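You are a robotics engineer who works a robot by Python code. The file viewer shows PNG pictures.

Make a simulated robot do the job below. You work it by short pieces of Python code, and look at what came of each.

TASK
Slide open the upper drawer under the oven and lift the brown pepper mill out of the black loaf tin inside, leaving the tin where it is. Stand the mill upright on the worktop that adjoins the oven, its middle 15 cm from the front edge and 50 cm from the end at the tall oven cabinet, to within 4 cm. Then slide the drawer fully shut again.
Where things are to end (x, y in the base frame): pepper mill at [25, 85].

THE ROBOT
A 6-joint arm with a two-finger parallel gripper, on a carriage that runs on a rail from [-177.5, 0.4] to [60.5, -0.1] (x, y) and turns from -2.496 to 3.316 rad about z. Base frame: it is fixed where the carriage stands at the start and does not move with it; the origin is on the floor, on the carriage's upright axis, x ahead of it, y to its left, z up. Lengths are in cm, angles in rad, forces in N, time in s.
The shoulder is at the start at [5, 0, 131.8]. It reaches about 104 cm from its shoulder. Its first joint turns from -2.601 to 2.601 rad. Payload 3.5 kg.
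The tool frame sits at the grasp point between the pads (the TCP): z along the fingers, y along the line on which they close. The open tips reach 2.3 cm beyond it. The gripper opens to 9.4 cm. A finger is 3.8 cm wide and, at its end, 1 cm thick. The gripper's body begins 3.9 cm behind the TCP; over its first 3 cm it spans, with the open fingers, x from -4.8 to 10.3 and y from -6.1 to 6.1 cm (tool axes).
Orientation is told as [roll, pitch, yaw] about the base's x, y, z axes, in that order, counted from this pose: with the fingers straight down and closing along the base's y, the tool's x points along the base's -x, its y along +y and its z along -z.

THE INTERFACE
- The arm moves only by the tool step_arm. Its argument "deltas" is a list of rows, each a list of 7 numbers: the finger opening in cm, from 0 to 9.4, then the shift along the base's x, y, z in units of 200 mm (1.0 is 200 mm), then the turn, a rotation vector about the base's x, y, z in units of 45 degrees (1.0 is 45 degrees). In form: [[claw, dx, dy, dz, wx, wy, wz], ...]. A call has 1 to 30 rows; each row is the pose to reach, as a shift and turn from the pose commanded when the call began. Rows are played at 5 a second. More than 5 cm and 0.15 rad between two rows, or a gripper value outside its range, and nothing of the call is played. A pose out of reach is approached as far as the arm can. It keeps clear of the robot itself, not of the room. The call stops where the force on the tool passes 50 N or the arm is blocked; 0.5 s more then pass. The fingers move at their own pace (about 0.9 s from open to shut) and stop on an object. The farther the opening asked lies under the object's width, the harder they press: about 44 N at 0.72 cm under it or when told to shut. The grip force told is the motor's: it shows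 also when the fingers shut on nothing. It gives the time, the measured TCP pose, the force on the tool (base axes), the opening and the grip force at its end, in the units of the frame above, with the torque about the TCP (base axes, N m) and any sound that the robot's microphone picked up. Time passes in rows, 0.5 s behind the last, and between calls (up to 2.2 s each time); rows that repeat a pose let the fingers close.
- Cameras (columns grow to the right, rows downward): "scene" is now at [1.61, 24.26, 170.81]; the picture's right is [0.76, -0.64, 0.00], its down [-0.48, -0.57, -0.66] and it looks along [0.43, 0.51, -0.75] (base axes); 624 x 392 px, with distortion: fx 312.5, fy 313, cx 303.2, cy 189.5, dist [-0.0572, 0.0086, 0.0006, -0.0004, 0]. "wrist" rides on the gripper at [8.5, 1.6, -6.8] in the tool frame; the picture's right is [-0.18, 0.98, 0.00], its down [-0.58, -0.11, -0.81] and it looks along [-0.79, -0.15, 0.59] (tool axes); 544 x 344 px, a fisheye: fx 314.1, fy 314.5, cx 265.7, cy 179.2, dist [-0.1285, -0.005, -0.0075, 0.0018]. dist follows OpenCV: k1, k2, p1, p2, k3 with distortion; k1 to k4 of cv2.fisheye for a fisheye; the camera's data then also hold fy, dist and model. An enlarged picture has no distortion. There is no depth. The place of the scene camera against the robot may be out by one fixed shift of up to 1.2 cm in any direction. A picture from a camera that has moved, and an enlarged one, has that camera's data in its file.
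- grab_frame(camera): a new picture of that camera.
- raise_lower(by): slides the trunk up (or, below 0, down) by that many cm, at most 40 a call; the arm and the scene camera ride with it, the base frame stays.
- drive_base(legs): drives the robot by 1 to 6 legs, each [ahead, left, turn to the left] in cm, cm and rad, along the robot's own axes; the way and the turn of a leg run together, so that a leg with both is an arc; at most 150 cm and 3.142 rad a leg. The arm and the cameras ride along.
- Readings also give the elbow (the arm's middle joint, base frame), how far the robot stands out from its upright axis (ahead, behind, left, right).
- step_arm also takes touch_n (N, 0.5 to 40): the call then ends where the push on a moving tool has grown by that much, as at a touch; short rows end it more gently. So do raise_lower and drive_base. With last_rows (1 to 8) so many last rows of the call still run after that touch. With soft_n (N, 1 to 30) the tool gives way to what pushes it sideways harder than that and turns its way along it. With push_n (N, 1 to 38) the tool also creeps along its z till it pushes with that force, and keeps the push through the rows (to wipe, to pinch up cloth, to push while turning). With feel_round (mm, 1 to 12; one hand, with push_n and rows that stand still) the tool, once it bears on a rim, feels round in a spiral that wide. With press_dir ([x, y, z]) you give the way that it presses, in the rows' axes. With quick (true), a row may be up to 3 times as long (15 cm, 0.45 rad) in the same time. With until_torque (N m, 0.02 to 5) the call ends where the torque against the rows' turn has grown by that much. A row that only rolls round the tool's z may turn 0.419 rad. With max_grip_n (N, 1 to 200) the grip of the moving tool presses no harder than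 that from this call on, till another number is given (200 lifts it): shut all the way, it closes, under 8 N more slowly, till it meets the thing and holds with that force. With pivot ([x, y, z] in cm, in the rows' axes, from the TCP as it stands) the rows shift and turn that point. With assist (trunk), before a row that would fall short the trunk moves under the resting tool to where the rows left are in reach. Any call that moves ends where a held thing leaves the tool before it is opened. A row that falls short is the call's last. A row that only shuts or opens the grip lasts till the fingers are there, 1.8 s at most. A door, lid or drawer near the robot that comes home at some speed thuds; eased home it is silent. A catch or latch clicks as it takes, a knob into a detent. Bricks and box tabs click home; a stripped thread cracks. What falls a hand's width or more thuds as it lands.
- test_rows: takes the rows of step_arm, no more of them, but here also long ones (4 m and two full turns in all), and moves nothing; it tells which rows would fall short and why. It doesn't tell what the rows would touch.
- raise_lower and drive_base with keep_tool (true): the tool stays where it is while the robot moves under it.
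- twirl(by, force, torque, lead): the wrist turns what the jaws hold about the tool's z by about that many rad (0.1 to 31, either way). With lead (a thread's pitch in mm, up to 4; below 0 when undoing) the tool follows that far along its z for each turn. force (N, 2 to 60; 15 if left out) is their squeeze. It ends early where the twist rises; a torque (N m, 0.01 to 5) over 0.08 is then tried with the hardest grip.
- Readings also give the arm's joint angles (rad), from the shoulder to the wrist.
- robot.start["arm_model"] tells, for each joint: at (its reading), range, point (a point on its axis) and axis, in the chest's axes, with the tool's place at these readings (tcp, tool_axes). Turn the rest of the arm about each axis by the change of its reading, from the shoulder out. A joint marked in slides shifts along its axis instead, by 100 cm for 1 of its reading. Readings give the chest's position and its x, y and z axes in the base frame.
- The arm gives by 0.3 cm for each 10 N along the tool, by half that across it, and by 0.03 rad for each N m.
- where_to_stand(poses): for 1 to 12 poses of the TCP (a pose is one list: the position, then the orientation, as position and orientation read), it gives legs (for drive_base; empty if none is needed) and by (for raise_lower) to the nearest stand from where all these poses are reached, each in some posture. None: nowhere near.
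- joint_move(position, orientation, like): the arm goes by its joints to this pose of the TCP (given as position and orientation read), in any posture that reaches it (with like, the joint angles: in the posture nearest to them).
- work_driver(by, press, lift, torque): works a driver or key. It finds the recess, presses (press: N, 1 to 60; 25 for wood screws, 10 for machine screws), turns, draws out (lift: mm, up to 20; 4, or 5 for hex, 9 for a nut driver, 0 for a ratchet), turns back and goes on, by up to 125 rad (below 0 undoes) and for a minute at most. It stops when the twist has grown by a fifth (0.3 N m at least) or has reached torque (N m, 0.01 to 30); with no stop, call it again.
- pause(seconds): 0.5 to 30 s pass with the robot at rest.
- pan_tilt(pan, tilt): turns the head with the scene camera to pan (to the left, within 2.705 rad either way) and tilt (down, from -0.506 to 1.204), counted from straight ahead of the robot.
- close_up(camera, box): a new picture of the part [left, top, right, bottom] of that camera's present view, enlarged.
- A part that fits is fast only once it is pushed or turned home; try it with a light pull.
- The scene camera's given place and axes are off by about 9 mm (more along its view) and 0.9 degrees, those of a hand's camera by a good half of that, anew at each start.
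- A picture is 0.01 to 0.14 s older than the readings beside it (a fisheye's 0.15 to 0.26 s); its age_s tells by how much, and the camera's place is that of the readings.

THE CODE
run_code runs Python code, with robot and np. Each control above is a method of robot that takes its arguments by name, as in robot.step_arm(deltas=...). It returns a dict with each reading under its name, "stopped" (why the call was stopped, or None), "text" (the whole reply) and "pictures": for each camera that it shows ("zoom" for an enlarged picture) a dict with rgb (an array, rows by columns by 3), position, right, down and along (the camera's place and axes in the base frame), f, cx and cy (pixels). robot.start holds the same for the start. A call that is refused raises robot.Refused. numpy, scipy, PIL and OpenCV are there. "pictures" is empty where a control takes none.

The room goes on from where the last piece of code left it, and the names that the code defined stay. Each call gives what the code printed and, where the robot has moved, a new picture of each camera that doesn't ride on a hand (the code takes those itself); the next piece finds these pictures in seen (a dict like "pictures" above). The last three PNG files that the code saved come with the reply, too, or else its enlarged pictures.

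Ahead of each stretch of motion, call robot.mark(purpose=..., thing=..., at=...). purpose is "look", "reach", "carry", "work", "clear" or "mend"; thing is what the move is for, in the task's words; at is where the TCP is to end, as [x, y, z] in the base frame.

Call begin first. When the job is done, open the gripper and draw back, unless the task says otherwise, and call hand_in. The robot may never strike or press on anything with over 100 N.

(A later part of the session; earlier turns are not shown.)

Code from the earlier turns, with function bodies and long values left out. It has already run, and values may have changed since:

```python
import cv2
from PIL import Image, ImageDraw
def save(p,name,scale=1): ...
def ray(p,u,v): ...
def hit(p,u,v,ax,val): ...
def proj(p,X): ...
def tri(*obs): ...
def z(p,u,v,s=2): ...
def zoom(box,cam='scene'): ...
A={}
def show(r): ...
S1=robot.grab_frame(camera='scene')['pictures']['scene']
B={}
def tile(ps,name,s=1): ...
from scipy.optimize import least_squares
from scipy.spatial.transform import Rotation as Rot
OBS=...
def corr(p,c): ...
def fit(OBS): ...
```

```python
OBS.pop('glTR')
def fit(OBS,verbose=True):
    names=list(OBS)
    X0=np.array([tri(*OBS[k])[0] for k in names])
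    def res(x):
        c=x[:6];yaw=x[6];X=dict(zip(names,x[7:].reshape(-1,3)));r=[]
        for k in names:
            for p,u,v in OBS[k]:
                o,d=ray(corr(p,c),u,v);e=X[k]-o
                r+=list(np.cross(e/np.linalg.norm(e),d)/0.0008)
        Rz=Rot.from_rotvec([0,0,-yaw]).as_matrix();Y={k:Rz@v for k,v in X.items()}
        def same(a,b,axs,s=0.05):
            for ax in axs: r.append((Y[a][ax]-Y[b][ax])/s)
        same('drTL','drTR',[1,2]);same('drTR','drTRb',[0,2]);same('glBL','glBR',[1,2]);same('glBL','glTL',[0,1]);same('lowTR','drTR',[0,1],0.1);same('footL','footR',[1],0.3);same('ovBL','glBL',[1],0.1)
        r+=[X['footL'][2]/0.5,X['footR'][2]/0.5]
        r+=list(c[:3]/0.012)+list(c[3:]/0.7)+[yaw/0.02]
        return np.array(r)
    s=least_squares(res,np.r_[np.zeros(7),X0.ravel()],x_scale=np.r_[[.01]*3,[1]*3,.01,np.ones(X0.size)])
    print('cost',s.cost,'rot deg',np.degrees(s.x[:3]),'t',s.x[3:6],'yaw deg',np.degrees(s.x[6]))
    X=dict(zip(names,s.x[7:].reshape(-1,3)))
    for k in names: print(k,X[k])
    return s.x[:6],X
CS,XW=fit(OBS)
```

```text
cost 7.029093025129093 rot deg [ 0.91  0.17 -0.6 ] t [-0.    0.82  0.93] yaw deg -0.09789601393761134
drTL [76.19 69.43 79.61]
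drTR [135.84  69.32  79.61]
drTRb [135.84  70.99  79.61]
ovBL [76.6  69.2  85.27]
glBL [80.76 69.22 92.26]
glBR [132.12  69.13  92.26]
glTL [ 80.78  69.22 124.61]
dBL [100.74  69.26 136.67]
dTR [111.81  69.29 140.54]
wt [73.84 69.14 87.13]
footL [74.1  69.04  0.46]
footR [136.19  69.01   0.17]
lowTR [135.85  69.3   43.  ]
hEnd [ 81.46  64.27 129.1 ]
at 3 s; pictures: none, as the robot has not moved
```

```python
robot.mark(purpose='reach',thing='upper drawer under the oven',at=[112.5,0,74.6])
R=robot.raise_lower(by=-40)
show(R)
S2=robot.grab_frame(camera='scene')['pictures']['scene']
C={}
for n,X in dict(gapL=XW['drTL'],gapR=XW['drTR'],gapM=(XW['drTL']+XW['drTR'])/2).items():
    u,v=proj(S2,X)[0]; C[n]=zoom([u-40,v-25,u+40,v+25])
save(C['gapL'],'a1.png',2);save(C['gapR'],'a2.png',2);save(C['gapM'],'a3.png',2)
```

```text
stopped None | clock 8.1 | position [112.45, -0.37, 74.55] | orientation [0.0, 0.0, -0.002] | wrist_force [-0.3, 0.0, -0.7] | moment [0.01, 0.02, -0.01] | opening 9.42 | finger_force 0.3 | joint angles [0.002, 0.0, 0.063, 0.063, 0.0, -1.571, -0.002] | chest position [54.98, -0.16, 91.7] | robot x, y, heading [54.82, 0.17, -0.005] | []
at 8 s; pictures: scene, a1.png, a2.png, a3.png
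```

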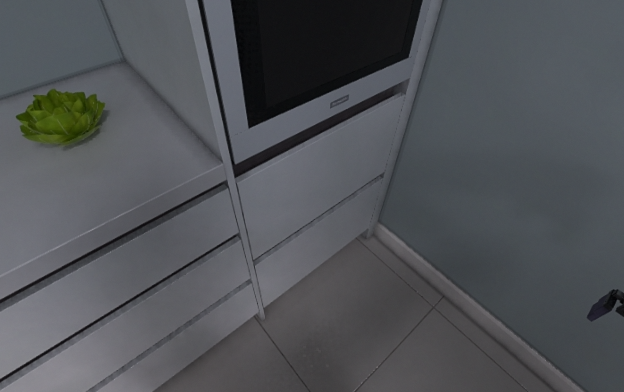

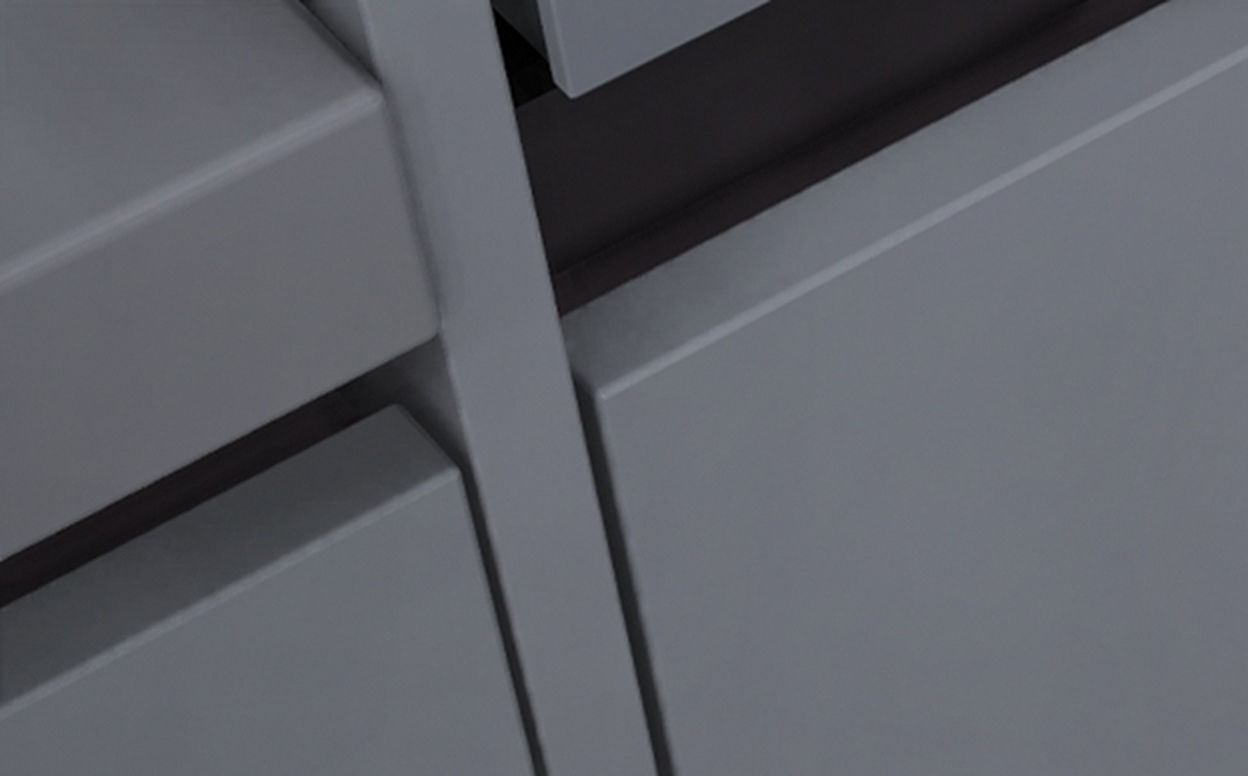

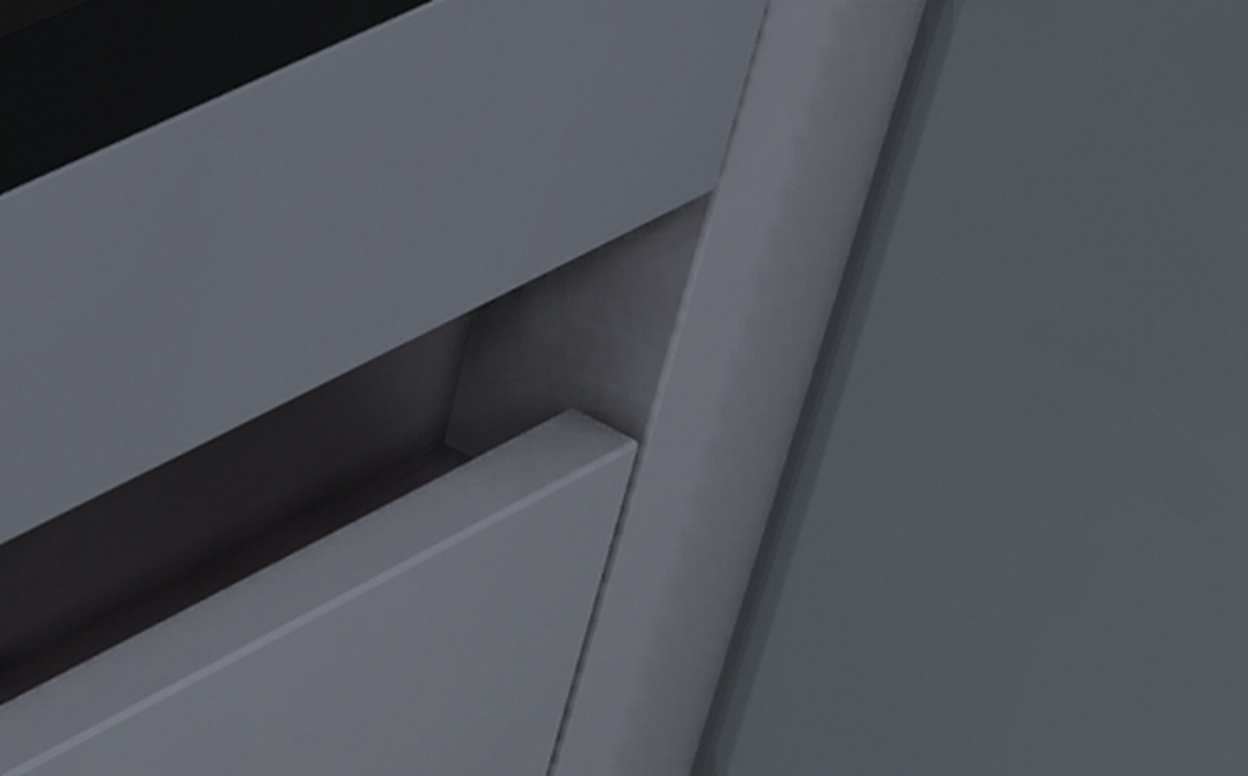

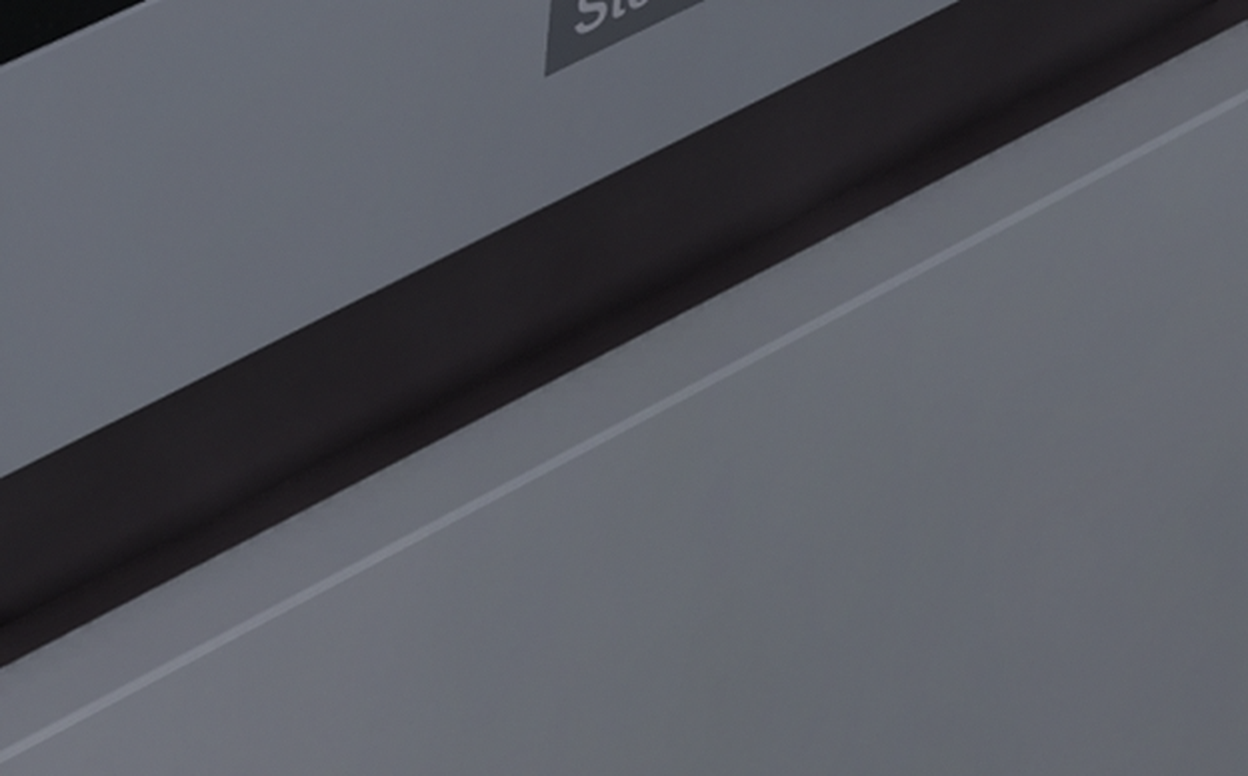

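```python
OBS['drTL'].append(z(C['gapL'],603,397));OBS['drTR'].append(z(C['gapR'],636,442));OBS['drTRb'].append(z(C['gapR'],572,408))
OBS['ovBL'].append(z(C['gapL'],573,97));OBS['wt'].append(z(C['gapL'],380,92))
CS,XW=fit(OBS)
for X in (XW['drTR'][0]+0.2,XW['drTR'][0]+0.0,XW['drTR'][0]+0.4):
    pc=corr(C['gapR'],CS)
    print(X,'channel corner',hit(*z(pc,445,443),0,X),'up',hit(*z(pc,473,313),0,X),'floor',hit(*z(pc,472,459),0,X))
def gain(p,name,g=2.5,s=2):
    save(np.clip(p['rgb'].astype(float)*g,0,255).astype(np.uint8),name,s)
u,v=proj(corr(S2,CS),XW['drTR']+[0,3,0])[0]
C['r2']=zoom([u-25,v-16,u+25,v+16]);gain(C['r2'],'a1.png')
gain(C['gapL'],'a2.png')
```

```text
cost 8.606280765102573 rot deg [ 1.01  0.22 -0.57] t [-0.    0.91  1.03] yaw deg -0.09133563330433006
drTL [76.3  69.38 79.76]
drTR [135.9   69.29  79.77]
drTRb [135.9   70.95  79.77]
ovBL [76.69 69.16 85.44]
glBL [80.84 69.17 92.38]
glBR [132.2   69.09  92.38]
glTL [ 80.85  69.18 124.63]
dBL [100.7   69.13 136.74]
dTR [111.72  69.13 140.63]
wt [74.07 69.19 87.05]
footL [74.37 69.16  0.49]
footR [136.48  69.1    0.21]
lowTR [135.92  69.27  43.25]
hEnd [ 81.5   64.2  129.14]
136.10027130069702 channel corner [136.1   73.8   77.65] up [136.1   73.89  80.6 ] floor [136.1   73.07  77.61]
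135.90027130069703 channel corner [135.9   73.68  77.79] up [135.9   73.77  80.72] floor [135.9   72.94  77.74]
136.30027130069703 channel corner [136.3   73.93  77.52] up [136.3   74.02  80.47] floor [136.3   73.19  77.48]
at 8 s; pictures: a1.png, a2.png
```

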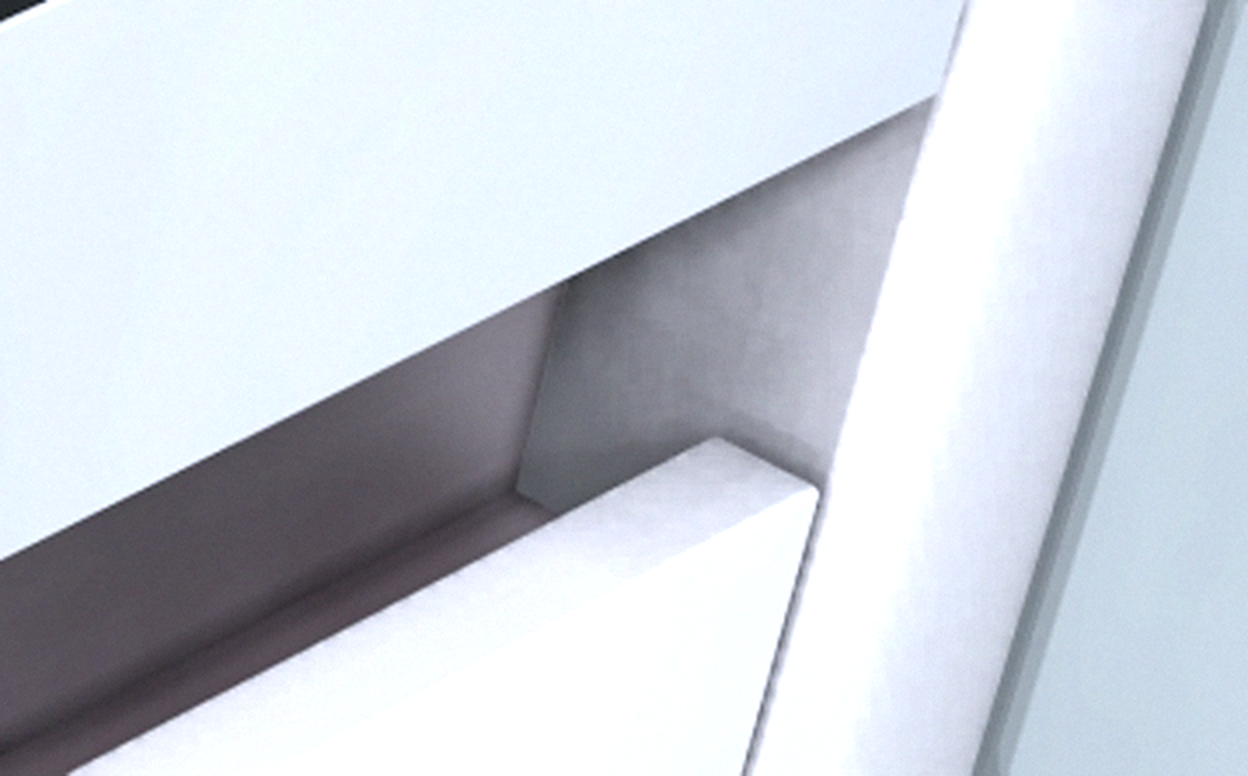

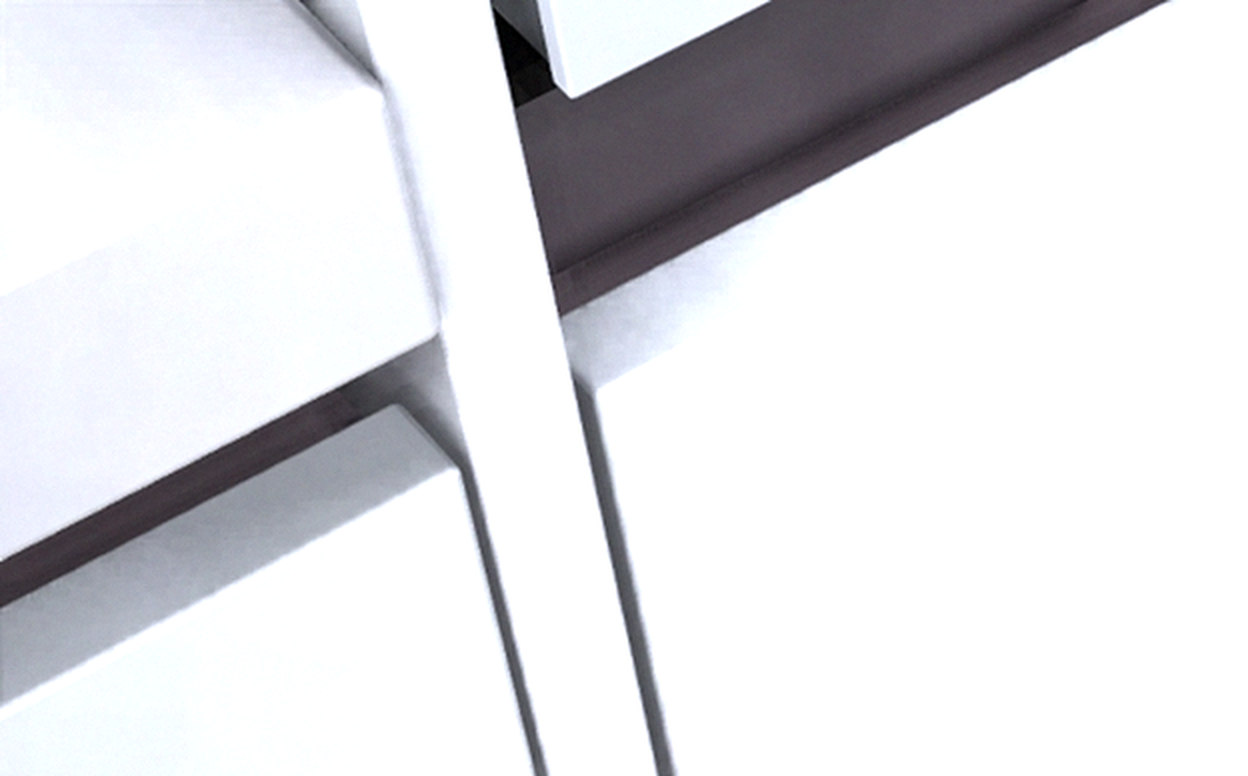

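```python
R0=np.diag([-1.,1,-1]); L=17.2
def ori(o): return Rot.from_euler('xyz',o).as_matrix()@R0
def pose(r): return np.array(r['position'],float),ori(r['orientation'])
def wrist(r): p,M=pose(r); return p-L*M[:,2]
def ik(W,M,chest,head):
    sh=np.array(chest[:2])+5*np.array([np.cos(head),np.sin(head)])
    d=W[:2]-sh; phi=np.arctan2(d[1],d[0]); N=Rot.from_rotvec([0,0,-phi]).as_matrix()@M
    zt=N[:,2]; q6=-np.arccos(np.clip(zt[0],-1,1)); q5=np.arctan2(zt[1],-zt[2])
    Bm=Rot.from_rotvec([q5,0,0]).as_matrix()@Rot.from_rotvec([0,-(q6+np.pi/2),0]).as_matrix()
    T=Bm.T@N@R0.T; q7=-np.arctan2(T[1,0],T[0,0])
    return np.array([head-phi,np.linalg.norm(d),q5,q6,q7])
def mkrows(r,Ws,Ms,claws):
    p0,M0=pose(r); rows=[]
    for W,M,c in zip(Ws,Ms,claws):
        p=W+L*M[:,2]
        rows.append([float(c)]+list((p-p0)/20)+list(Rot.from_matrix(M@M0.T).as_rotvec()/(np.pi/4)))
    return [[float(x) for x in q] for q in rows]
def ease(n,a=0.25):
    t=np.linspace(0,1,400);v=np.minimum(1,np.minimum(t/a,(1-t)/a)+0.12);s=np.cumsum(v);s=(s-s[0])/(s[-1]-s[0])
    return np.interp(np.arange(1,n+1)/n,t,s)
def line(r,Wxy,M1,n,claw,a=0.25):
    W0=wrist(r);p0,M0=pose(r);W1=np.r_[Wxy[:2],W0[2]];rv=Rot.from_matrix(M1@M0.T).as_rotvec()
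    s=ease(n,a)
    return [W0+(W1-W0)*t for t in s],[Rot.from_rotvec(rv*t).as_matrix()@M0 for t in s],[claw]*n
def steps(rows):
    a=np.vstack([np.zeros(7),rows]);return np.linalg.norm(np.diff(a[:,1:4],axis=0),axis=1).max()*20,max((Rot.from_rotvec(a[i+1,4:]*np.pi/4)*Rot.from_rotvec(a[i,4:]*np.pi/4).inv()).magnitude() for i in range(len(a)-1))
print(wrist(R))
M45=ori([np.radians(45),0,0])
Ws,Ms,cl=line(R,[106,47.0],M45,18,9.4)
rows=mkrows(R,Ws,Ms,cl);print(steps(rows),ik(Ws[-1],Ms[-1],R['chest position'],0))
t=robot.test_rows(deltas=rows)['text'];print(t)
if t.startswith('every'):
    robot.mark(purpose='reach',thing='upper drawer under the oven',at=list(Ws[-1]+L*M45[:,2]))
    R=robot.step_arm(deltas=rows);show(R)
    W1=robot.grab_frame(camera='wrist')['pictures']['wrist'];save(W1,'w.png',2)
    S3=robot.grab_frame(camera='scene')['pictures']['scene']
    u,v=proj(corr(S3,CS),np.array(R['position'])+[0,0,4])[0]
    D1=zoom([u-80,v-50,u+80,v+50]);save(D1,'a1.png',2)
```

```text
[112.45  -0.37  91.75]
(np.float64(4.2093428466284735), 0.0541091253915961) [-0.8  65.89  0.61 -1.04  0.63]
every row is in reach
stopped None | clock 12.5 | position [106.05, 59.36, 79.76] | orientation [0.786, -0.003, -0.002] | wrist_force [1.0, 0.2, -0.8] | moment [-0.01, 0.03, -0.04] | opening 9.42 | finger_force 0.0 | joint angles [-0.801, 0.0, 0.129, 0.129, 0.606, -1.037, 0.628] | chest position [54.97, -0.01, 91.79] | robot x, y, heading [54.82, 0.17, -0.005] | ["joints allow a turn about the tool's z of: [2.269, -3.491]"]
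at 13 s; pictures: scene, w.png, a1.png
```

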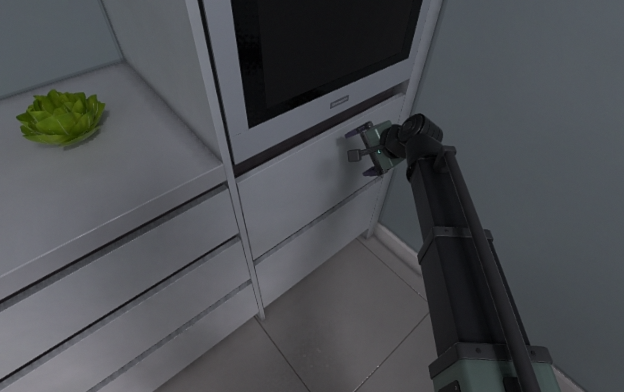

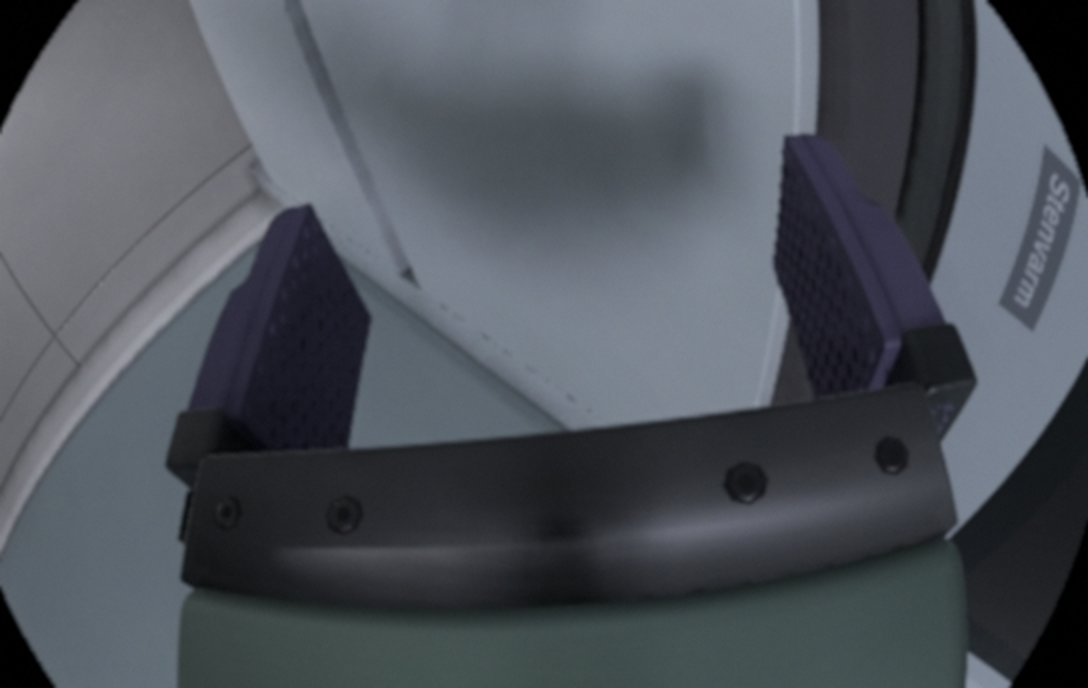

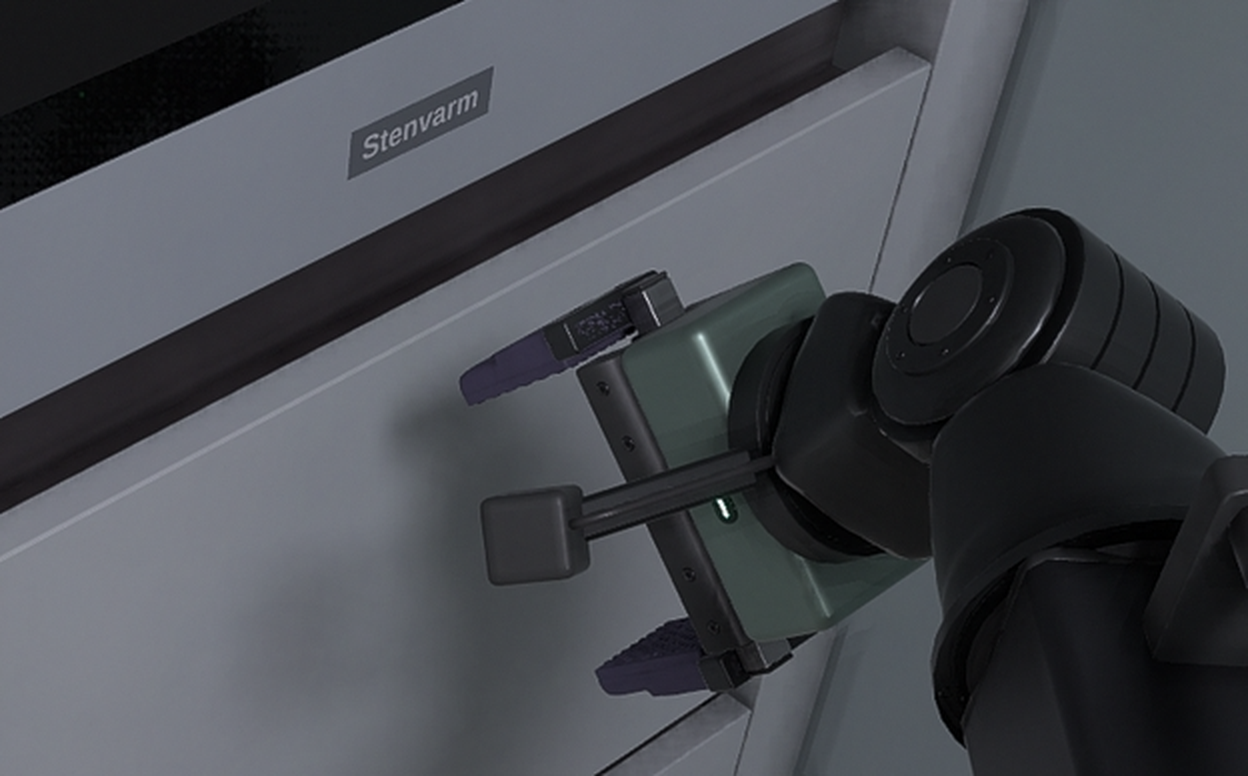

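```python
p,M=pose(R)
def T(x): return p+M@np.array(x,float)
D1c=corr(D1,CS)
for n,x in dict(upNearIn=[1.9,4.71,2.3],upNearOut=[1.9,5.71,2.3],upFarIn=[-1.9,4.71,2.3],loNearIn=[1.9,-4.71,2.3],loNearOut=[1.9,-5.71,2.3],loFarIn=[-1.9,-4.71,2.3]).items():
    print(n,T(x),'scene corr',proj(D1c,T(x))[0]*2+.5,'raw',proj(D1,T(x))[0]*2+.5,'wrist',proj(W1,T(x))[0]*2+.5)
lab={k:hit(*z(D1c,*uv),1,69.14) for k,uv in dict(BL=(347,180),BR=(489,112),TR=(494,66),TL=(352,132)).items()}
for k,v in lab.items(): print(k,v,proj(W1,v)[0]*2+.5)
print('lowTR',proj(W1,XW['lowTR'])[0]*2+.5)
im=cv2.resize(W1['rgb'],None,fx=2,fy=2,interpolation=cv2.INTER_CUBIC).copy()
xs=np.linspace(95,136,60)
for (y,zz),col in {(69.33,79.77):(255,0,0),(71.0,79.77):(0,255,0),(69.14,85.44):(255,255,0),(73.8,77.65):(0,255,255)}.items():
    for q in proj(W1,np.c_[xs,xs*0+y,xs*0+zz])*2+.5: cv2.circle(im,(int(q[0]),int(q[1])),1,col,-1)
save(im,'w.png')
WZ=zoom([330,0,544,200],'wrist');save(WZ,'a1.png',2)
```

```text
upNearIn [104.15  64.32  81.46] scene corr [457.88 407.38] raw [459.72 394.58] wrist [768.17 153.63]
upNearOut [104.15  65.03  82.17] scene corr [444.62 379.23] raw [446.36 366.83] wrist [814.59 152.79]
upFarIn [107.95  64.31  81.47] scene corr [539.81 361.58] raw [540.69 347.5 ] wrist [756.5  288.93]
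loNearIn [104.16  57.66  74.8 ] scene corr [580.15 667.05] raw [582.74 650.13] wrist [290.89 222.48]
loNearOut [104.16  56.96  74.09] scene corr [592.86 694.04] raw [595.51 676.64] wrist [253.18 232.59]
loFarIn [107.96  57.66  74.81] scene corr [658.03 616.71] raw [659.64 598.88] wrist [357.43 335.63]
BL [103.14  69.14  87.9 ] [1052.74  172.11]
BR [109.44  69.14  87.87] [994.54 335.09]
TR [109.39  69.14  89.53] [1029.19  363.13]
TL [103.19  69.14  89.58] [1088.99  213.11]
lowTR [392.82 278.12]
at 13 s; pictures: w.png, a1.png
```

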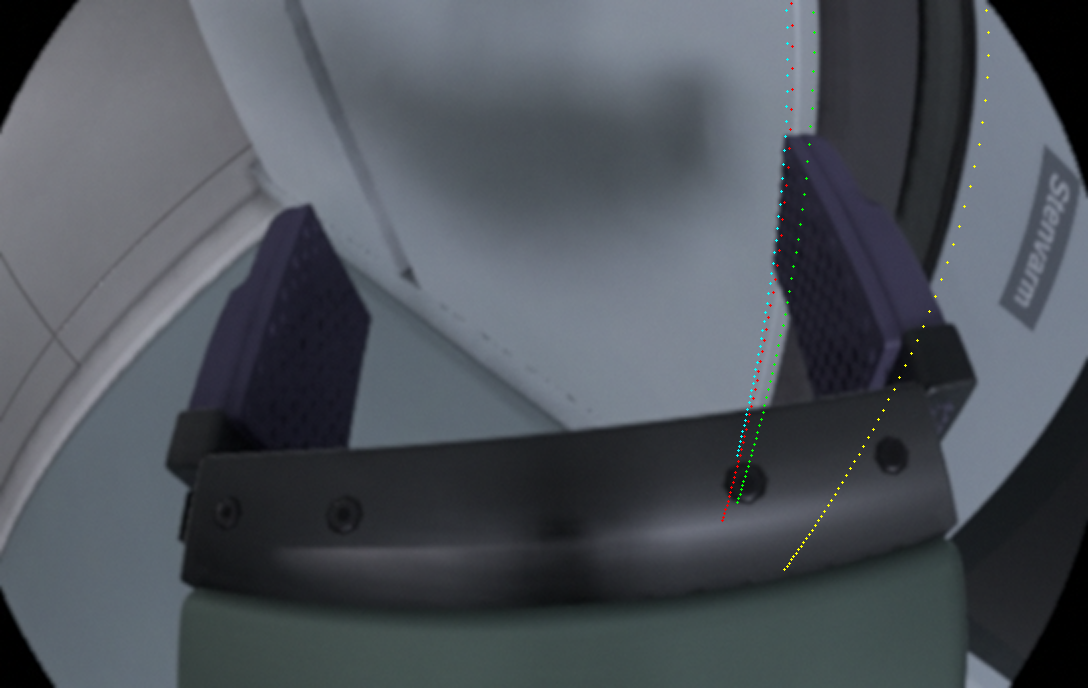

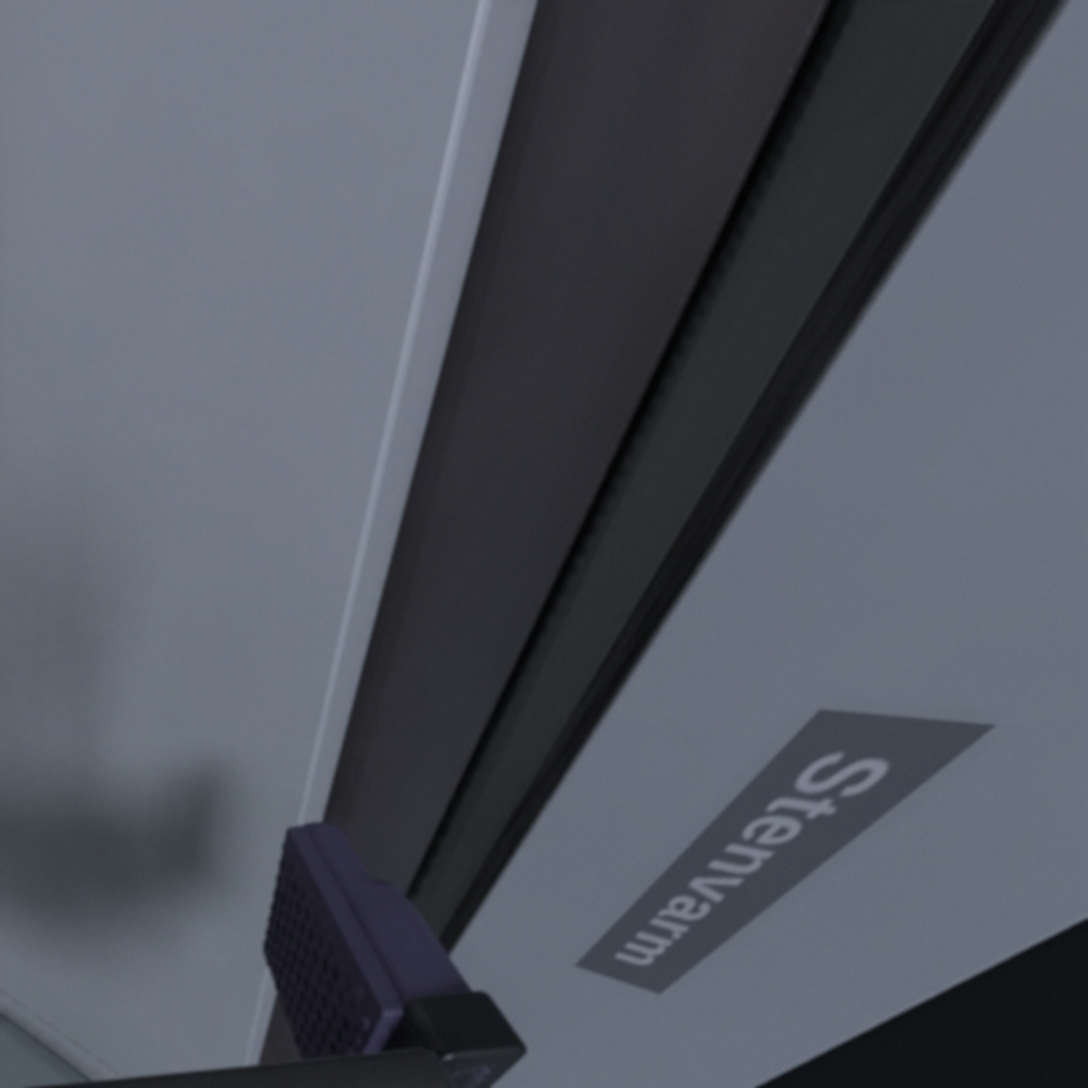

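```python
def isw(p): return np.linalg.norm(np.array(p['position'])[2]-0)<1e9 and p.get('cam')=='w'
for q in (W1,WZ): q['cam']='w'
OB=dict(OBS)
OB['lBL']=[z(A['gapR'],175,592),z(D1,347,180),z(WZ,820,710)]
OB['lTR']=[z(A['gapR'],313,467),z(B['gapR'],34,652),z(D1,494,66),z(WZ,660,994)]
OB['lBR']=[z(A['gapR'],294,513),z(B['gapR'],28,699),z(D1,489,112),z(WZ,575,966)]
OB['lowTR']=OBS['lowTR']+[z(D1,750,709),z(W1,414,284)]
OB['drTR']=OBS['drTR']+[z(D1,930,65)]
FT=[([1.9,4.71,2.3],[z(D1,470,405),z(W1,786,136)]),([-1.9,4.71,2.3],[z(W1,775,265)]),([1.9,-4.71,2.3],[z(D1,597,672),z(W1,309,205)]),([-1.9,-4.71,2.3],[z(W1,371,318)])]
LN=[('drTL',z(WZ,483,0)),('drTL',z(WZ,305,800)),('drTRb',z(WZ,538,0)),('drTRb',z(WZ,324,818)),('ovBL',z(WZ,1066,0)),('ovBL',z(WZ,455,950))]
names=list(OB);X0=np.array([tri(*OB[k])[0] for k in names]);pH,MH=pose(R)
def res(x):
    cs=x[:6];cw=x[6:12];yaw=x[12];tip=x[13:16];X=dict(zip(names,x[16:].reshape(-1,3)));r=[]
    def rr(p,u,v): return ray(corr(p,cw if p.get('cam')=='w' else cs),u,v)
    def sg(p): return 0.004 if p.get('cam')=='w' else 0.0008
    for k in names:
        for p,u,v in OB[k]:
            o,d=rr(p,u,v);e=X[k]-o;r+=list(np.cross(e/np.linalg.norm(e),d)/sg(p))
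    for xt,obs in FT:
        P=pH+MH@(np.array(xt)+tip*[np.sign(xt[0]),np.sign(xt[1]),1])
        for p,u,v in obs:
            o,d=rr(p,u,v);e=P-o;r+=list(np.cross(e/np.linalg.norm(e),d)/(sg(p)*1.5))
    ex=np.array([np.cos(yaw),np.sin(yaw),0])
    for k,(p,u,v) in LN:
        o,d=rr(p,u,v);n=np.cross(d,ex);n/=np.linalg.norm(n);r.append(n@(X[k]-o)/0.07)
    Rz=Rot.from_rotvec([0,0,-yaw]).as_matrix();Y={k:Rz@v for k,v in X.items()}
    def same(a,b,axs,s=0.05):
        for ax in axs: r.append((Y[a][ax]-Y[b][ax])/s)
    same('drTL','drTR',[1,2]);same('drTR','drTRb',[0,2]);same('glBL','glBR',[1,2]);same('glBL','glTL',[0,1]);same('lowTR','drTR',[0,1],0.1);same('footL','footR',[1],0.3);same('ovBL','glBL',[1],0.1);same('lBL','lBR',[1,2]);same('lBR','lTR',[0,1])
    r+=[X['footL'][2]/0.5,X['footR'][2]/0.5]
    r+=list(cs[:3]/0.012)+list(cs[3:]/0.8)+list(cw[:3]/0.007)+list(cw[3:]/0.35)+[yaw/0.02]+list(tip/0.12)
    return np.array(r)
s=least_squares(res,np.r_[np.zeros(16),X0.ravel()],x_scale=np.r_[[.01]*3,[1]*3,[.01]*3,[1]*3,.01,np.ones(X0.size+3)])
CS=s.x[:6];CW=s.x[6:12];print(s.cost,np.degrees(CS[:3]),CS[3:],np.degrees(CW[:3]),CW[3:],np.degrees(s.x[12]),s.x[13:16])
XW=dict(zip(names,s.x[16:].reshape(-1,3)))
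for k in names: print(k,XW[k])
```

```text
25.109695308961687 [ 1.07  0.23 -0.55] [-0.29  0.76  1.8 ] [ 0.83 -0.7   0.08] [-0.27  0.59  0.02] -0.12294783582131466 [-0.09  0.08  0.03]
drTL [76.54 70.09 79.36]
drTR [136.12  69.97  79.39]
drTRb [136.13  71.64  79.41]
ovBL [76.91 69.86 85.04]
glBL [81.06 69.86 92.04]
glBR [132.39  69.75  92.04]
glTL [ 81.07  69.86 124.24]
dBL [100.86  69.75 136.38]
dTR [111.86  69.74 140.28]
wt [74.31 69.92 86.62]
footL [74.6  69.9   0.36]
footR [136.61  69.8    0.13]
lowTR [136.13  69.96  43.12]
hEnd [ 81.69  64.85 128.77]
lBL [103.32  69.74  87.56]
lTR [109.52  69.73  89.21]
lBR [109.51  69.72  87.54]
at 13 s; pictures: none, as the robot has not moved
```

```python
from scipy.optimize import brentq
from scipy.interpolate import PchipInterpolator
def hookpose(Wz,ty,tz,x=106.0,half=4.71):
    th=brentq(lambda t:Wz-19.5*np.cos(t)+half*np.sin(t)-tz,0,1.5)
    return np.array([x,ty-19.5*np.sin(th)-half*np.cos(th),Wz]),ori([th,0,0]),th
def tip(r,half=4.71):
    p,M=pose(r);return p+M@[0,half,2.3]
robot.mark(purpose='reach',thing='upper drawer under the oven',at=[106,68.3,76.5])
R=robot.raise_lower(by=round(88.67-wrist(R)[2],2));show(R);print(tip(R),wrist(R))
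Wz=wrist(R)[2];t0=tip(R)
pts=[(65.2,78.9),(66.6,79.8),(68.2,80.4),(69.6,80.5),(70.8,80.4),(71.6,80.05),(72.2,79.5),(72.7,78.9),(73.05,78.5),(73.25,78.25)]
P=[hookpose(Wz,*q) for q in pts]
rows=mkrows(R,[q[0] for q in P],[q[1] for q in P],[9.4]*len(P));print(steps(rows),[round(np.degrees(q[2]),1) for q in P])
t=robot.test_rows(deltas=rows)['text'];print(t)
if t.startswith('every'):
    R=robot.step_arm(deltas=rows,touch_n=6);show(R);print(tip(R))
    W2=robot.grab_frame(camera='wrist')['pictures']['wrist'];save(W2,'w.png',2)
    S3=robot.grab_frame(camera='scene')['pictures']['scene']
    u,v=proj(corr(S3,CS),tip(R))[0]
    D2=zoom([u-45,v-28,u+45,v+28]);save(D2,'a1.png',2)
```

```text
stopped None | clock 13.4 | position [105.96, 59.36, 76.31] | orientation [0.784, -0.002, -0.001] | wrist_force [-0.4, -0.1, 0.5] | moment [0.0, -0.01, 0.01] | opening 9.42 | finger_force 0.1 | joint angles [-0.801, 0.0, 0.129, 0.129, 0.604, -1.037, 0.63] | chest position [55.03, -0.08, 88.5] | robot x, y, heading [54.82, 0.17, -0.005] | []
[105.96  64.32  78.01] [105.92  47.21  88.49]
(np.float64(1.7327326342531166), 0.051461265489456474) [np.float64(47.9), np.float64(50.8), np.float64(52.6), np.float64(53.0), np.float64(52.6), np.float64(51.5), np.float64(49.8), np.float64(47.9), np.float64(46.6), np.float64(45.7)]
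every row is in reach
stopped None | clock 17.9 | position [105.92, 68.31, 76.39] | orientation [0.801, 0.002, -0.001] | wrist_force [-0.2, -0.3, -0.4] | moment [0.01, 0.01, -0.01] | opening 9.42 | finger_force 0.1 | joint angles [-0.887, 0.0, 0.162, 0.162, 0.579, -0.981, 0.707] | chest position [55.03, -0.08, 88.48] | robot x, y, heading [54.82, 0.17, -0.005] | ["joints allow a turn about the tool's z of: [2.269, -3.665]"]
[105.93  73.24  78.17]
at 18 s; pictures: scene, w.png, a1.png
```

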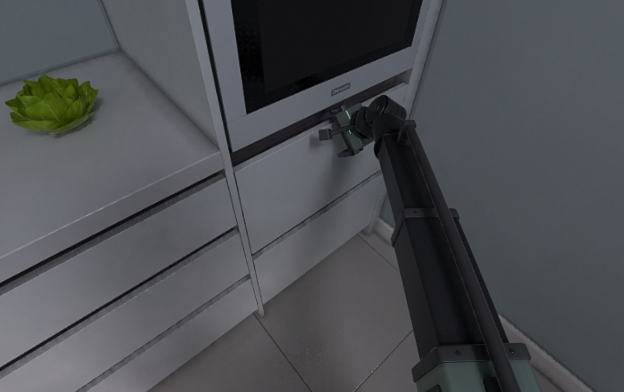

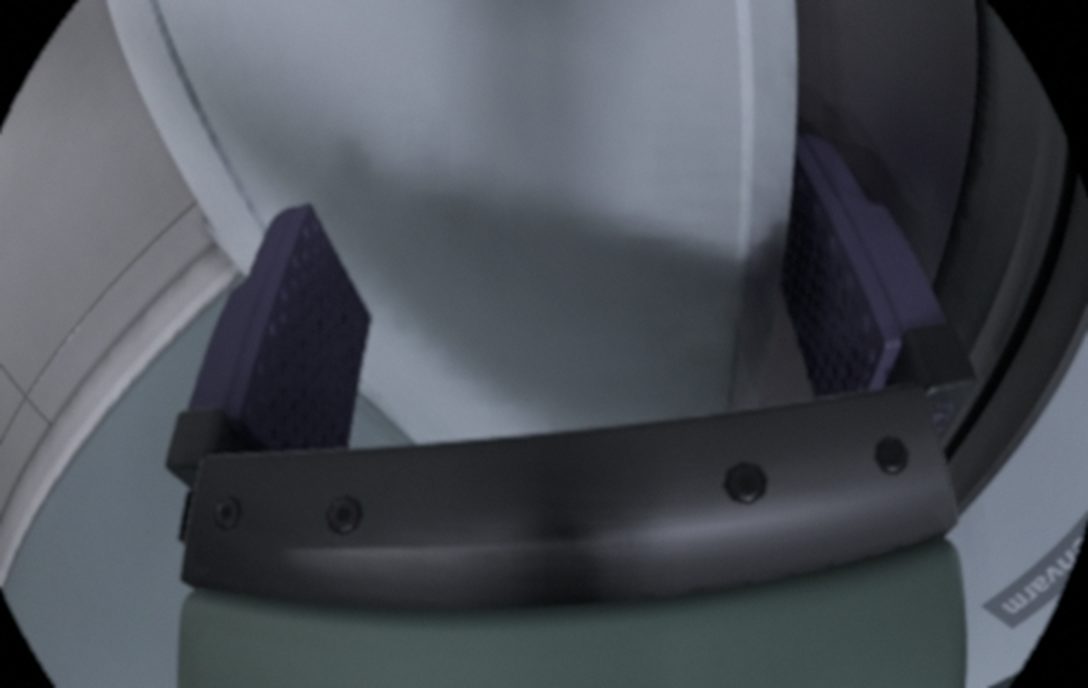

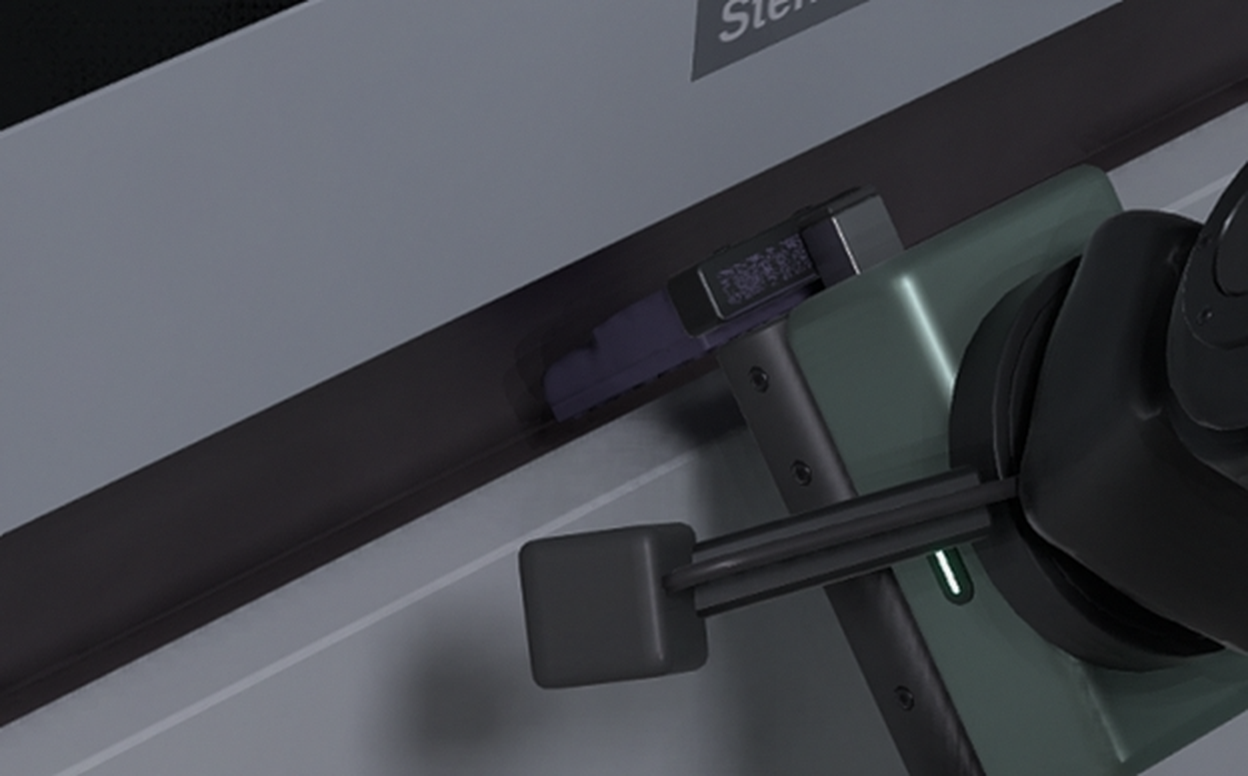

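```python
n=30
v=np.minimum(1,np.minimum((np.arange(n)+1)/10,(n-np.arange(n))/6));s=np.cumsum(v)/v.sum()
rows=[[9.4,0,float(-33*t/20),0,0,0,0] for t in s]
t=robot.test_rows(deltas=rows)['text'];print(t)
if t.startswith('every'):
    robot.mark(purpose='work',thing='upper drawer under the oven',at=[106,35.3,76.4])
    R=robot.step_arm(deltas=rows);show(R);print(tip(R))
    W3=robot.grab_frame(camera='wrist')['pictures']['wrist'];save(W3,'w.png',2)
    S4=robot.grab_frame(camera='scene')['pictures']['scene'];save(S4,'s.png',2)
```

```text
every row is in reach
stopped None | clock 24.1 | position [105.97, 35.24, 76.65] | orientation [0.801, 0.002, 0.001] | wrist_force [-0.6, 2.5, 3.5] | moment [0.1, 0.01, 0.02] | opening 9.42 | finger_force 0.0 | joint angles [-0.466, 0.0, 0.058, 0.058, 0.745, -1.244, 0.337] | chest position [55.0, -0.14, 88.58] | robot x, y, heading [54.81, 0.17, -0.005] | ["joints allow a turn about the tool's z of: [2.618, -3.316]"]
[105.97  40.17  78.43]
at 24 s; pictures: scene, w.png, s.png
```

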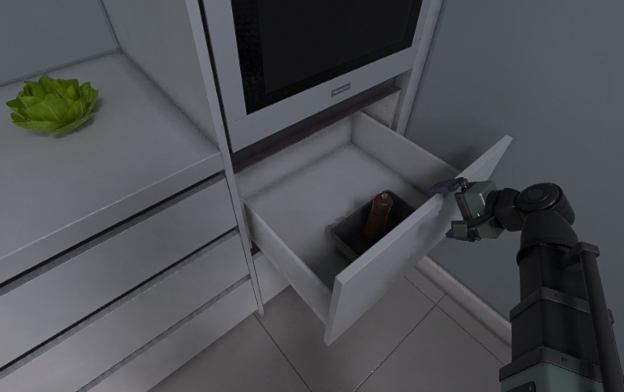

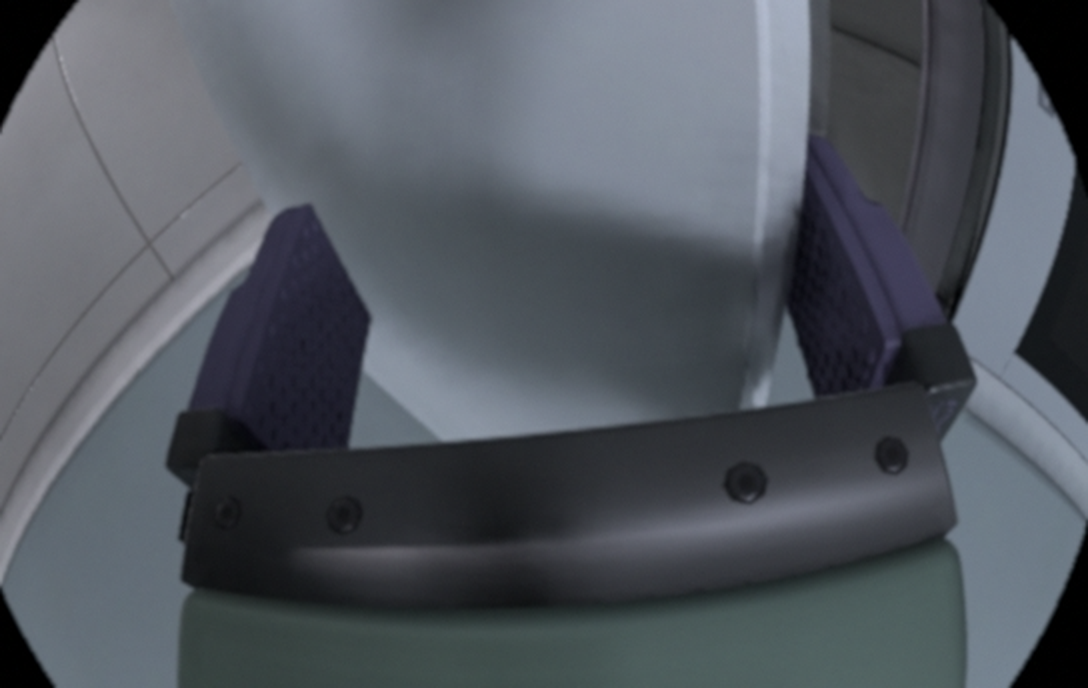

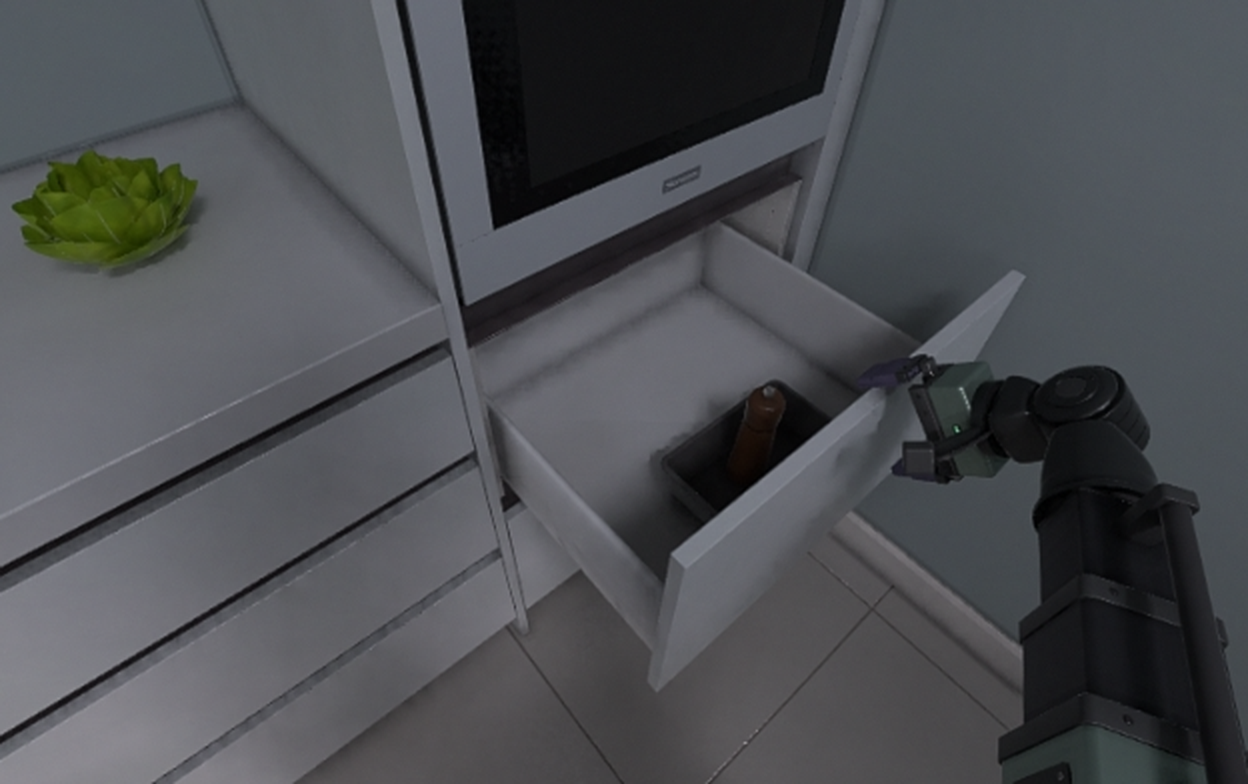

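```python
E1=zoom([320,175,430,265]);gain(E1,'a1.png',1.8)
E2=zoom([225,100,425,240]);gain(E2,'a2.png',1.5)
E3=zoom([300,255,380,350]);gain(E3,'a3.png',1.5)
S4c=corr(S4,CS)
print('front TL',hit(*z(S4c,683,566),2,79.4),'TL rear',hit(*z(S4c,672,553),2,79.4),'TR',hit(*z(S4c,1025,277),2,79.4))
print('front BL',hit(*z(S4c,658,691),0,76.5))
for X in (133,134,135): print('back R top',hit(*z(S4c,720,222),0,X),'floor',hit(*z(S4c,703,284),0,X))
```

```text
front TL [76.35 38.   79.4 ] TL rear [76.46 39.38 79.4 ] TR [135.89  37.57  79.4 ]
front BL [76.5  37.67 46.96]
back R top [133.    83.9   64.54] floor [133.    85.57  49.7 ]
back R top [134.    84.67  63.74] floor [134.    86.37  48.7 ]
back R top [135.    85.45  62.94] floor [135.    87.17  47.7 ]
at 24 s; pictures: a1.png, a2.png, a3.png
```

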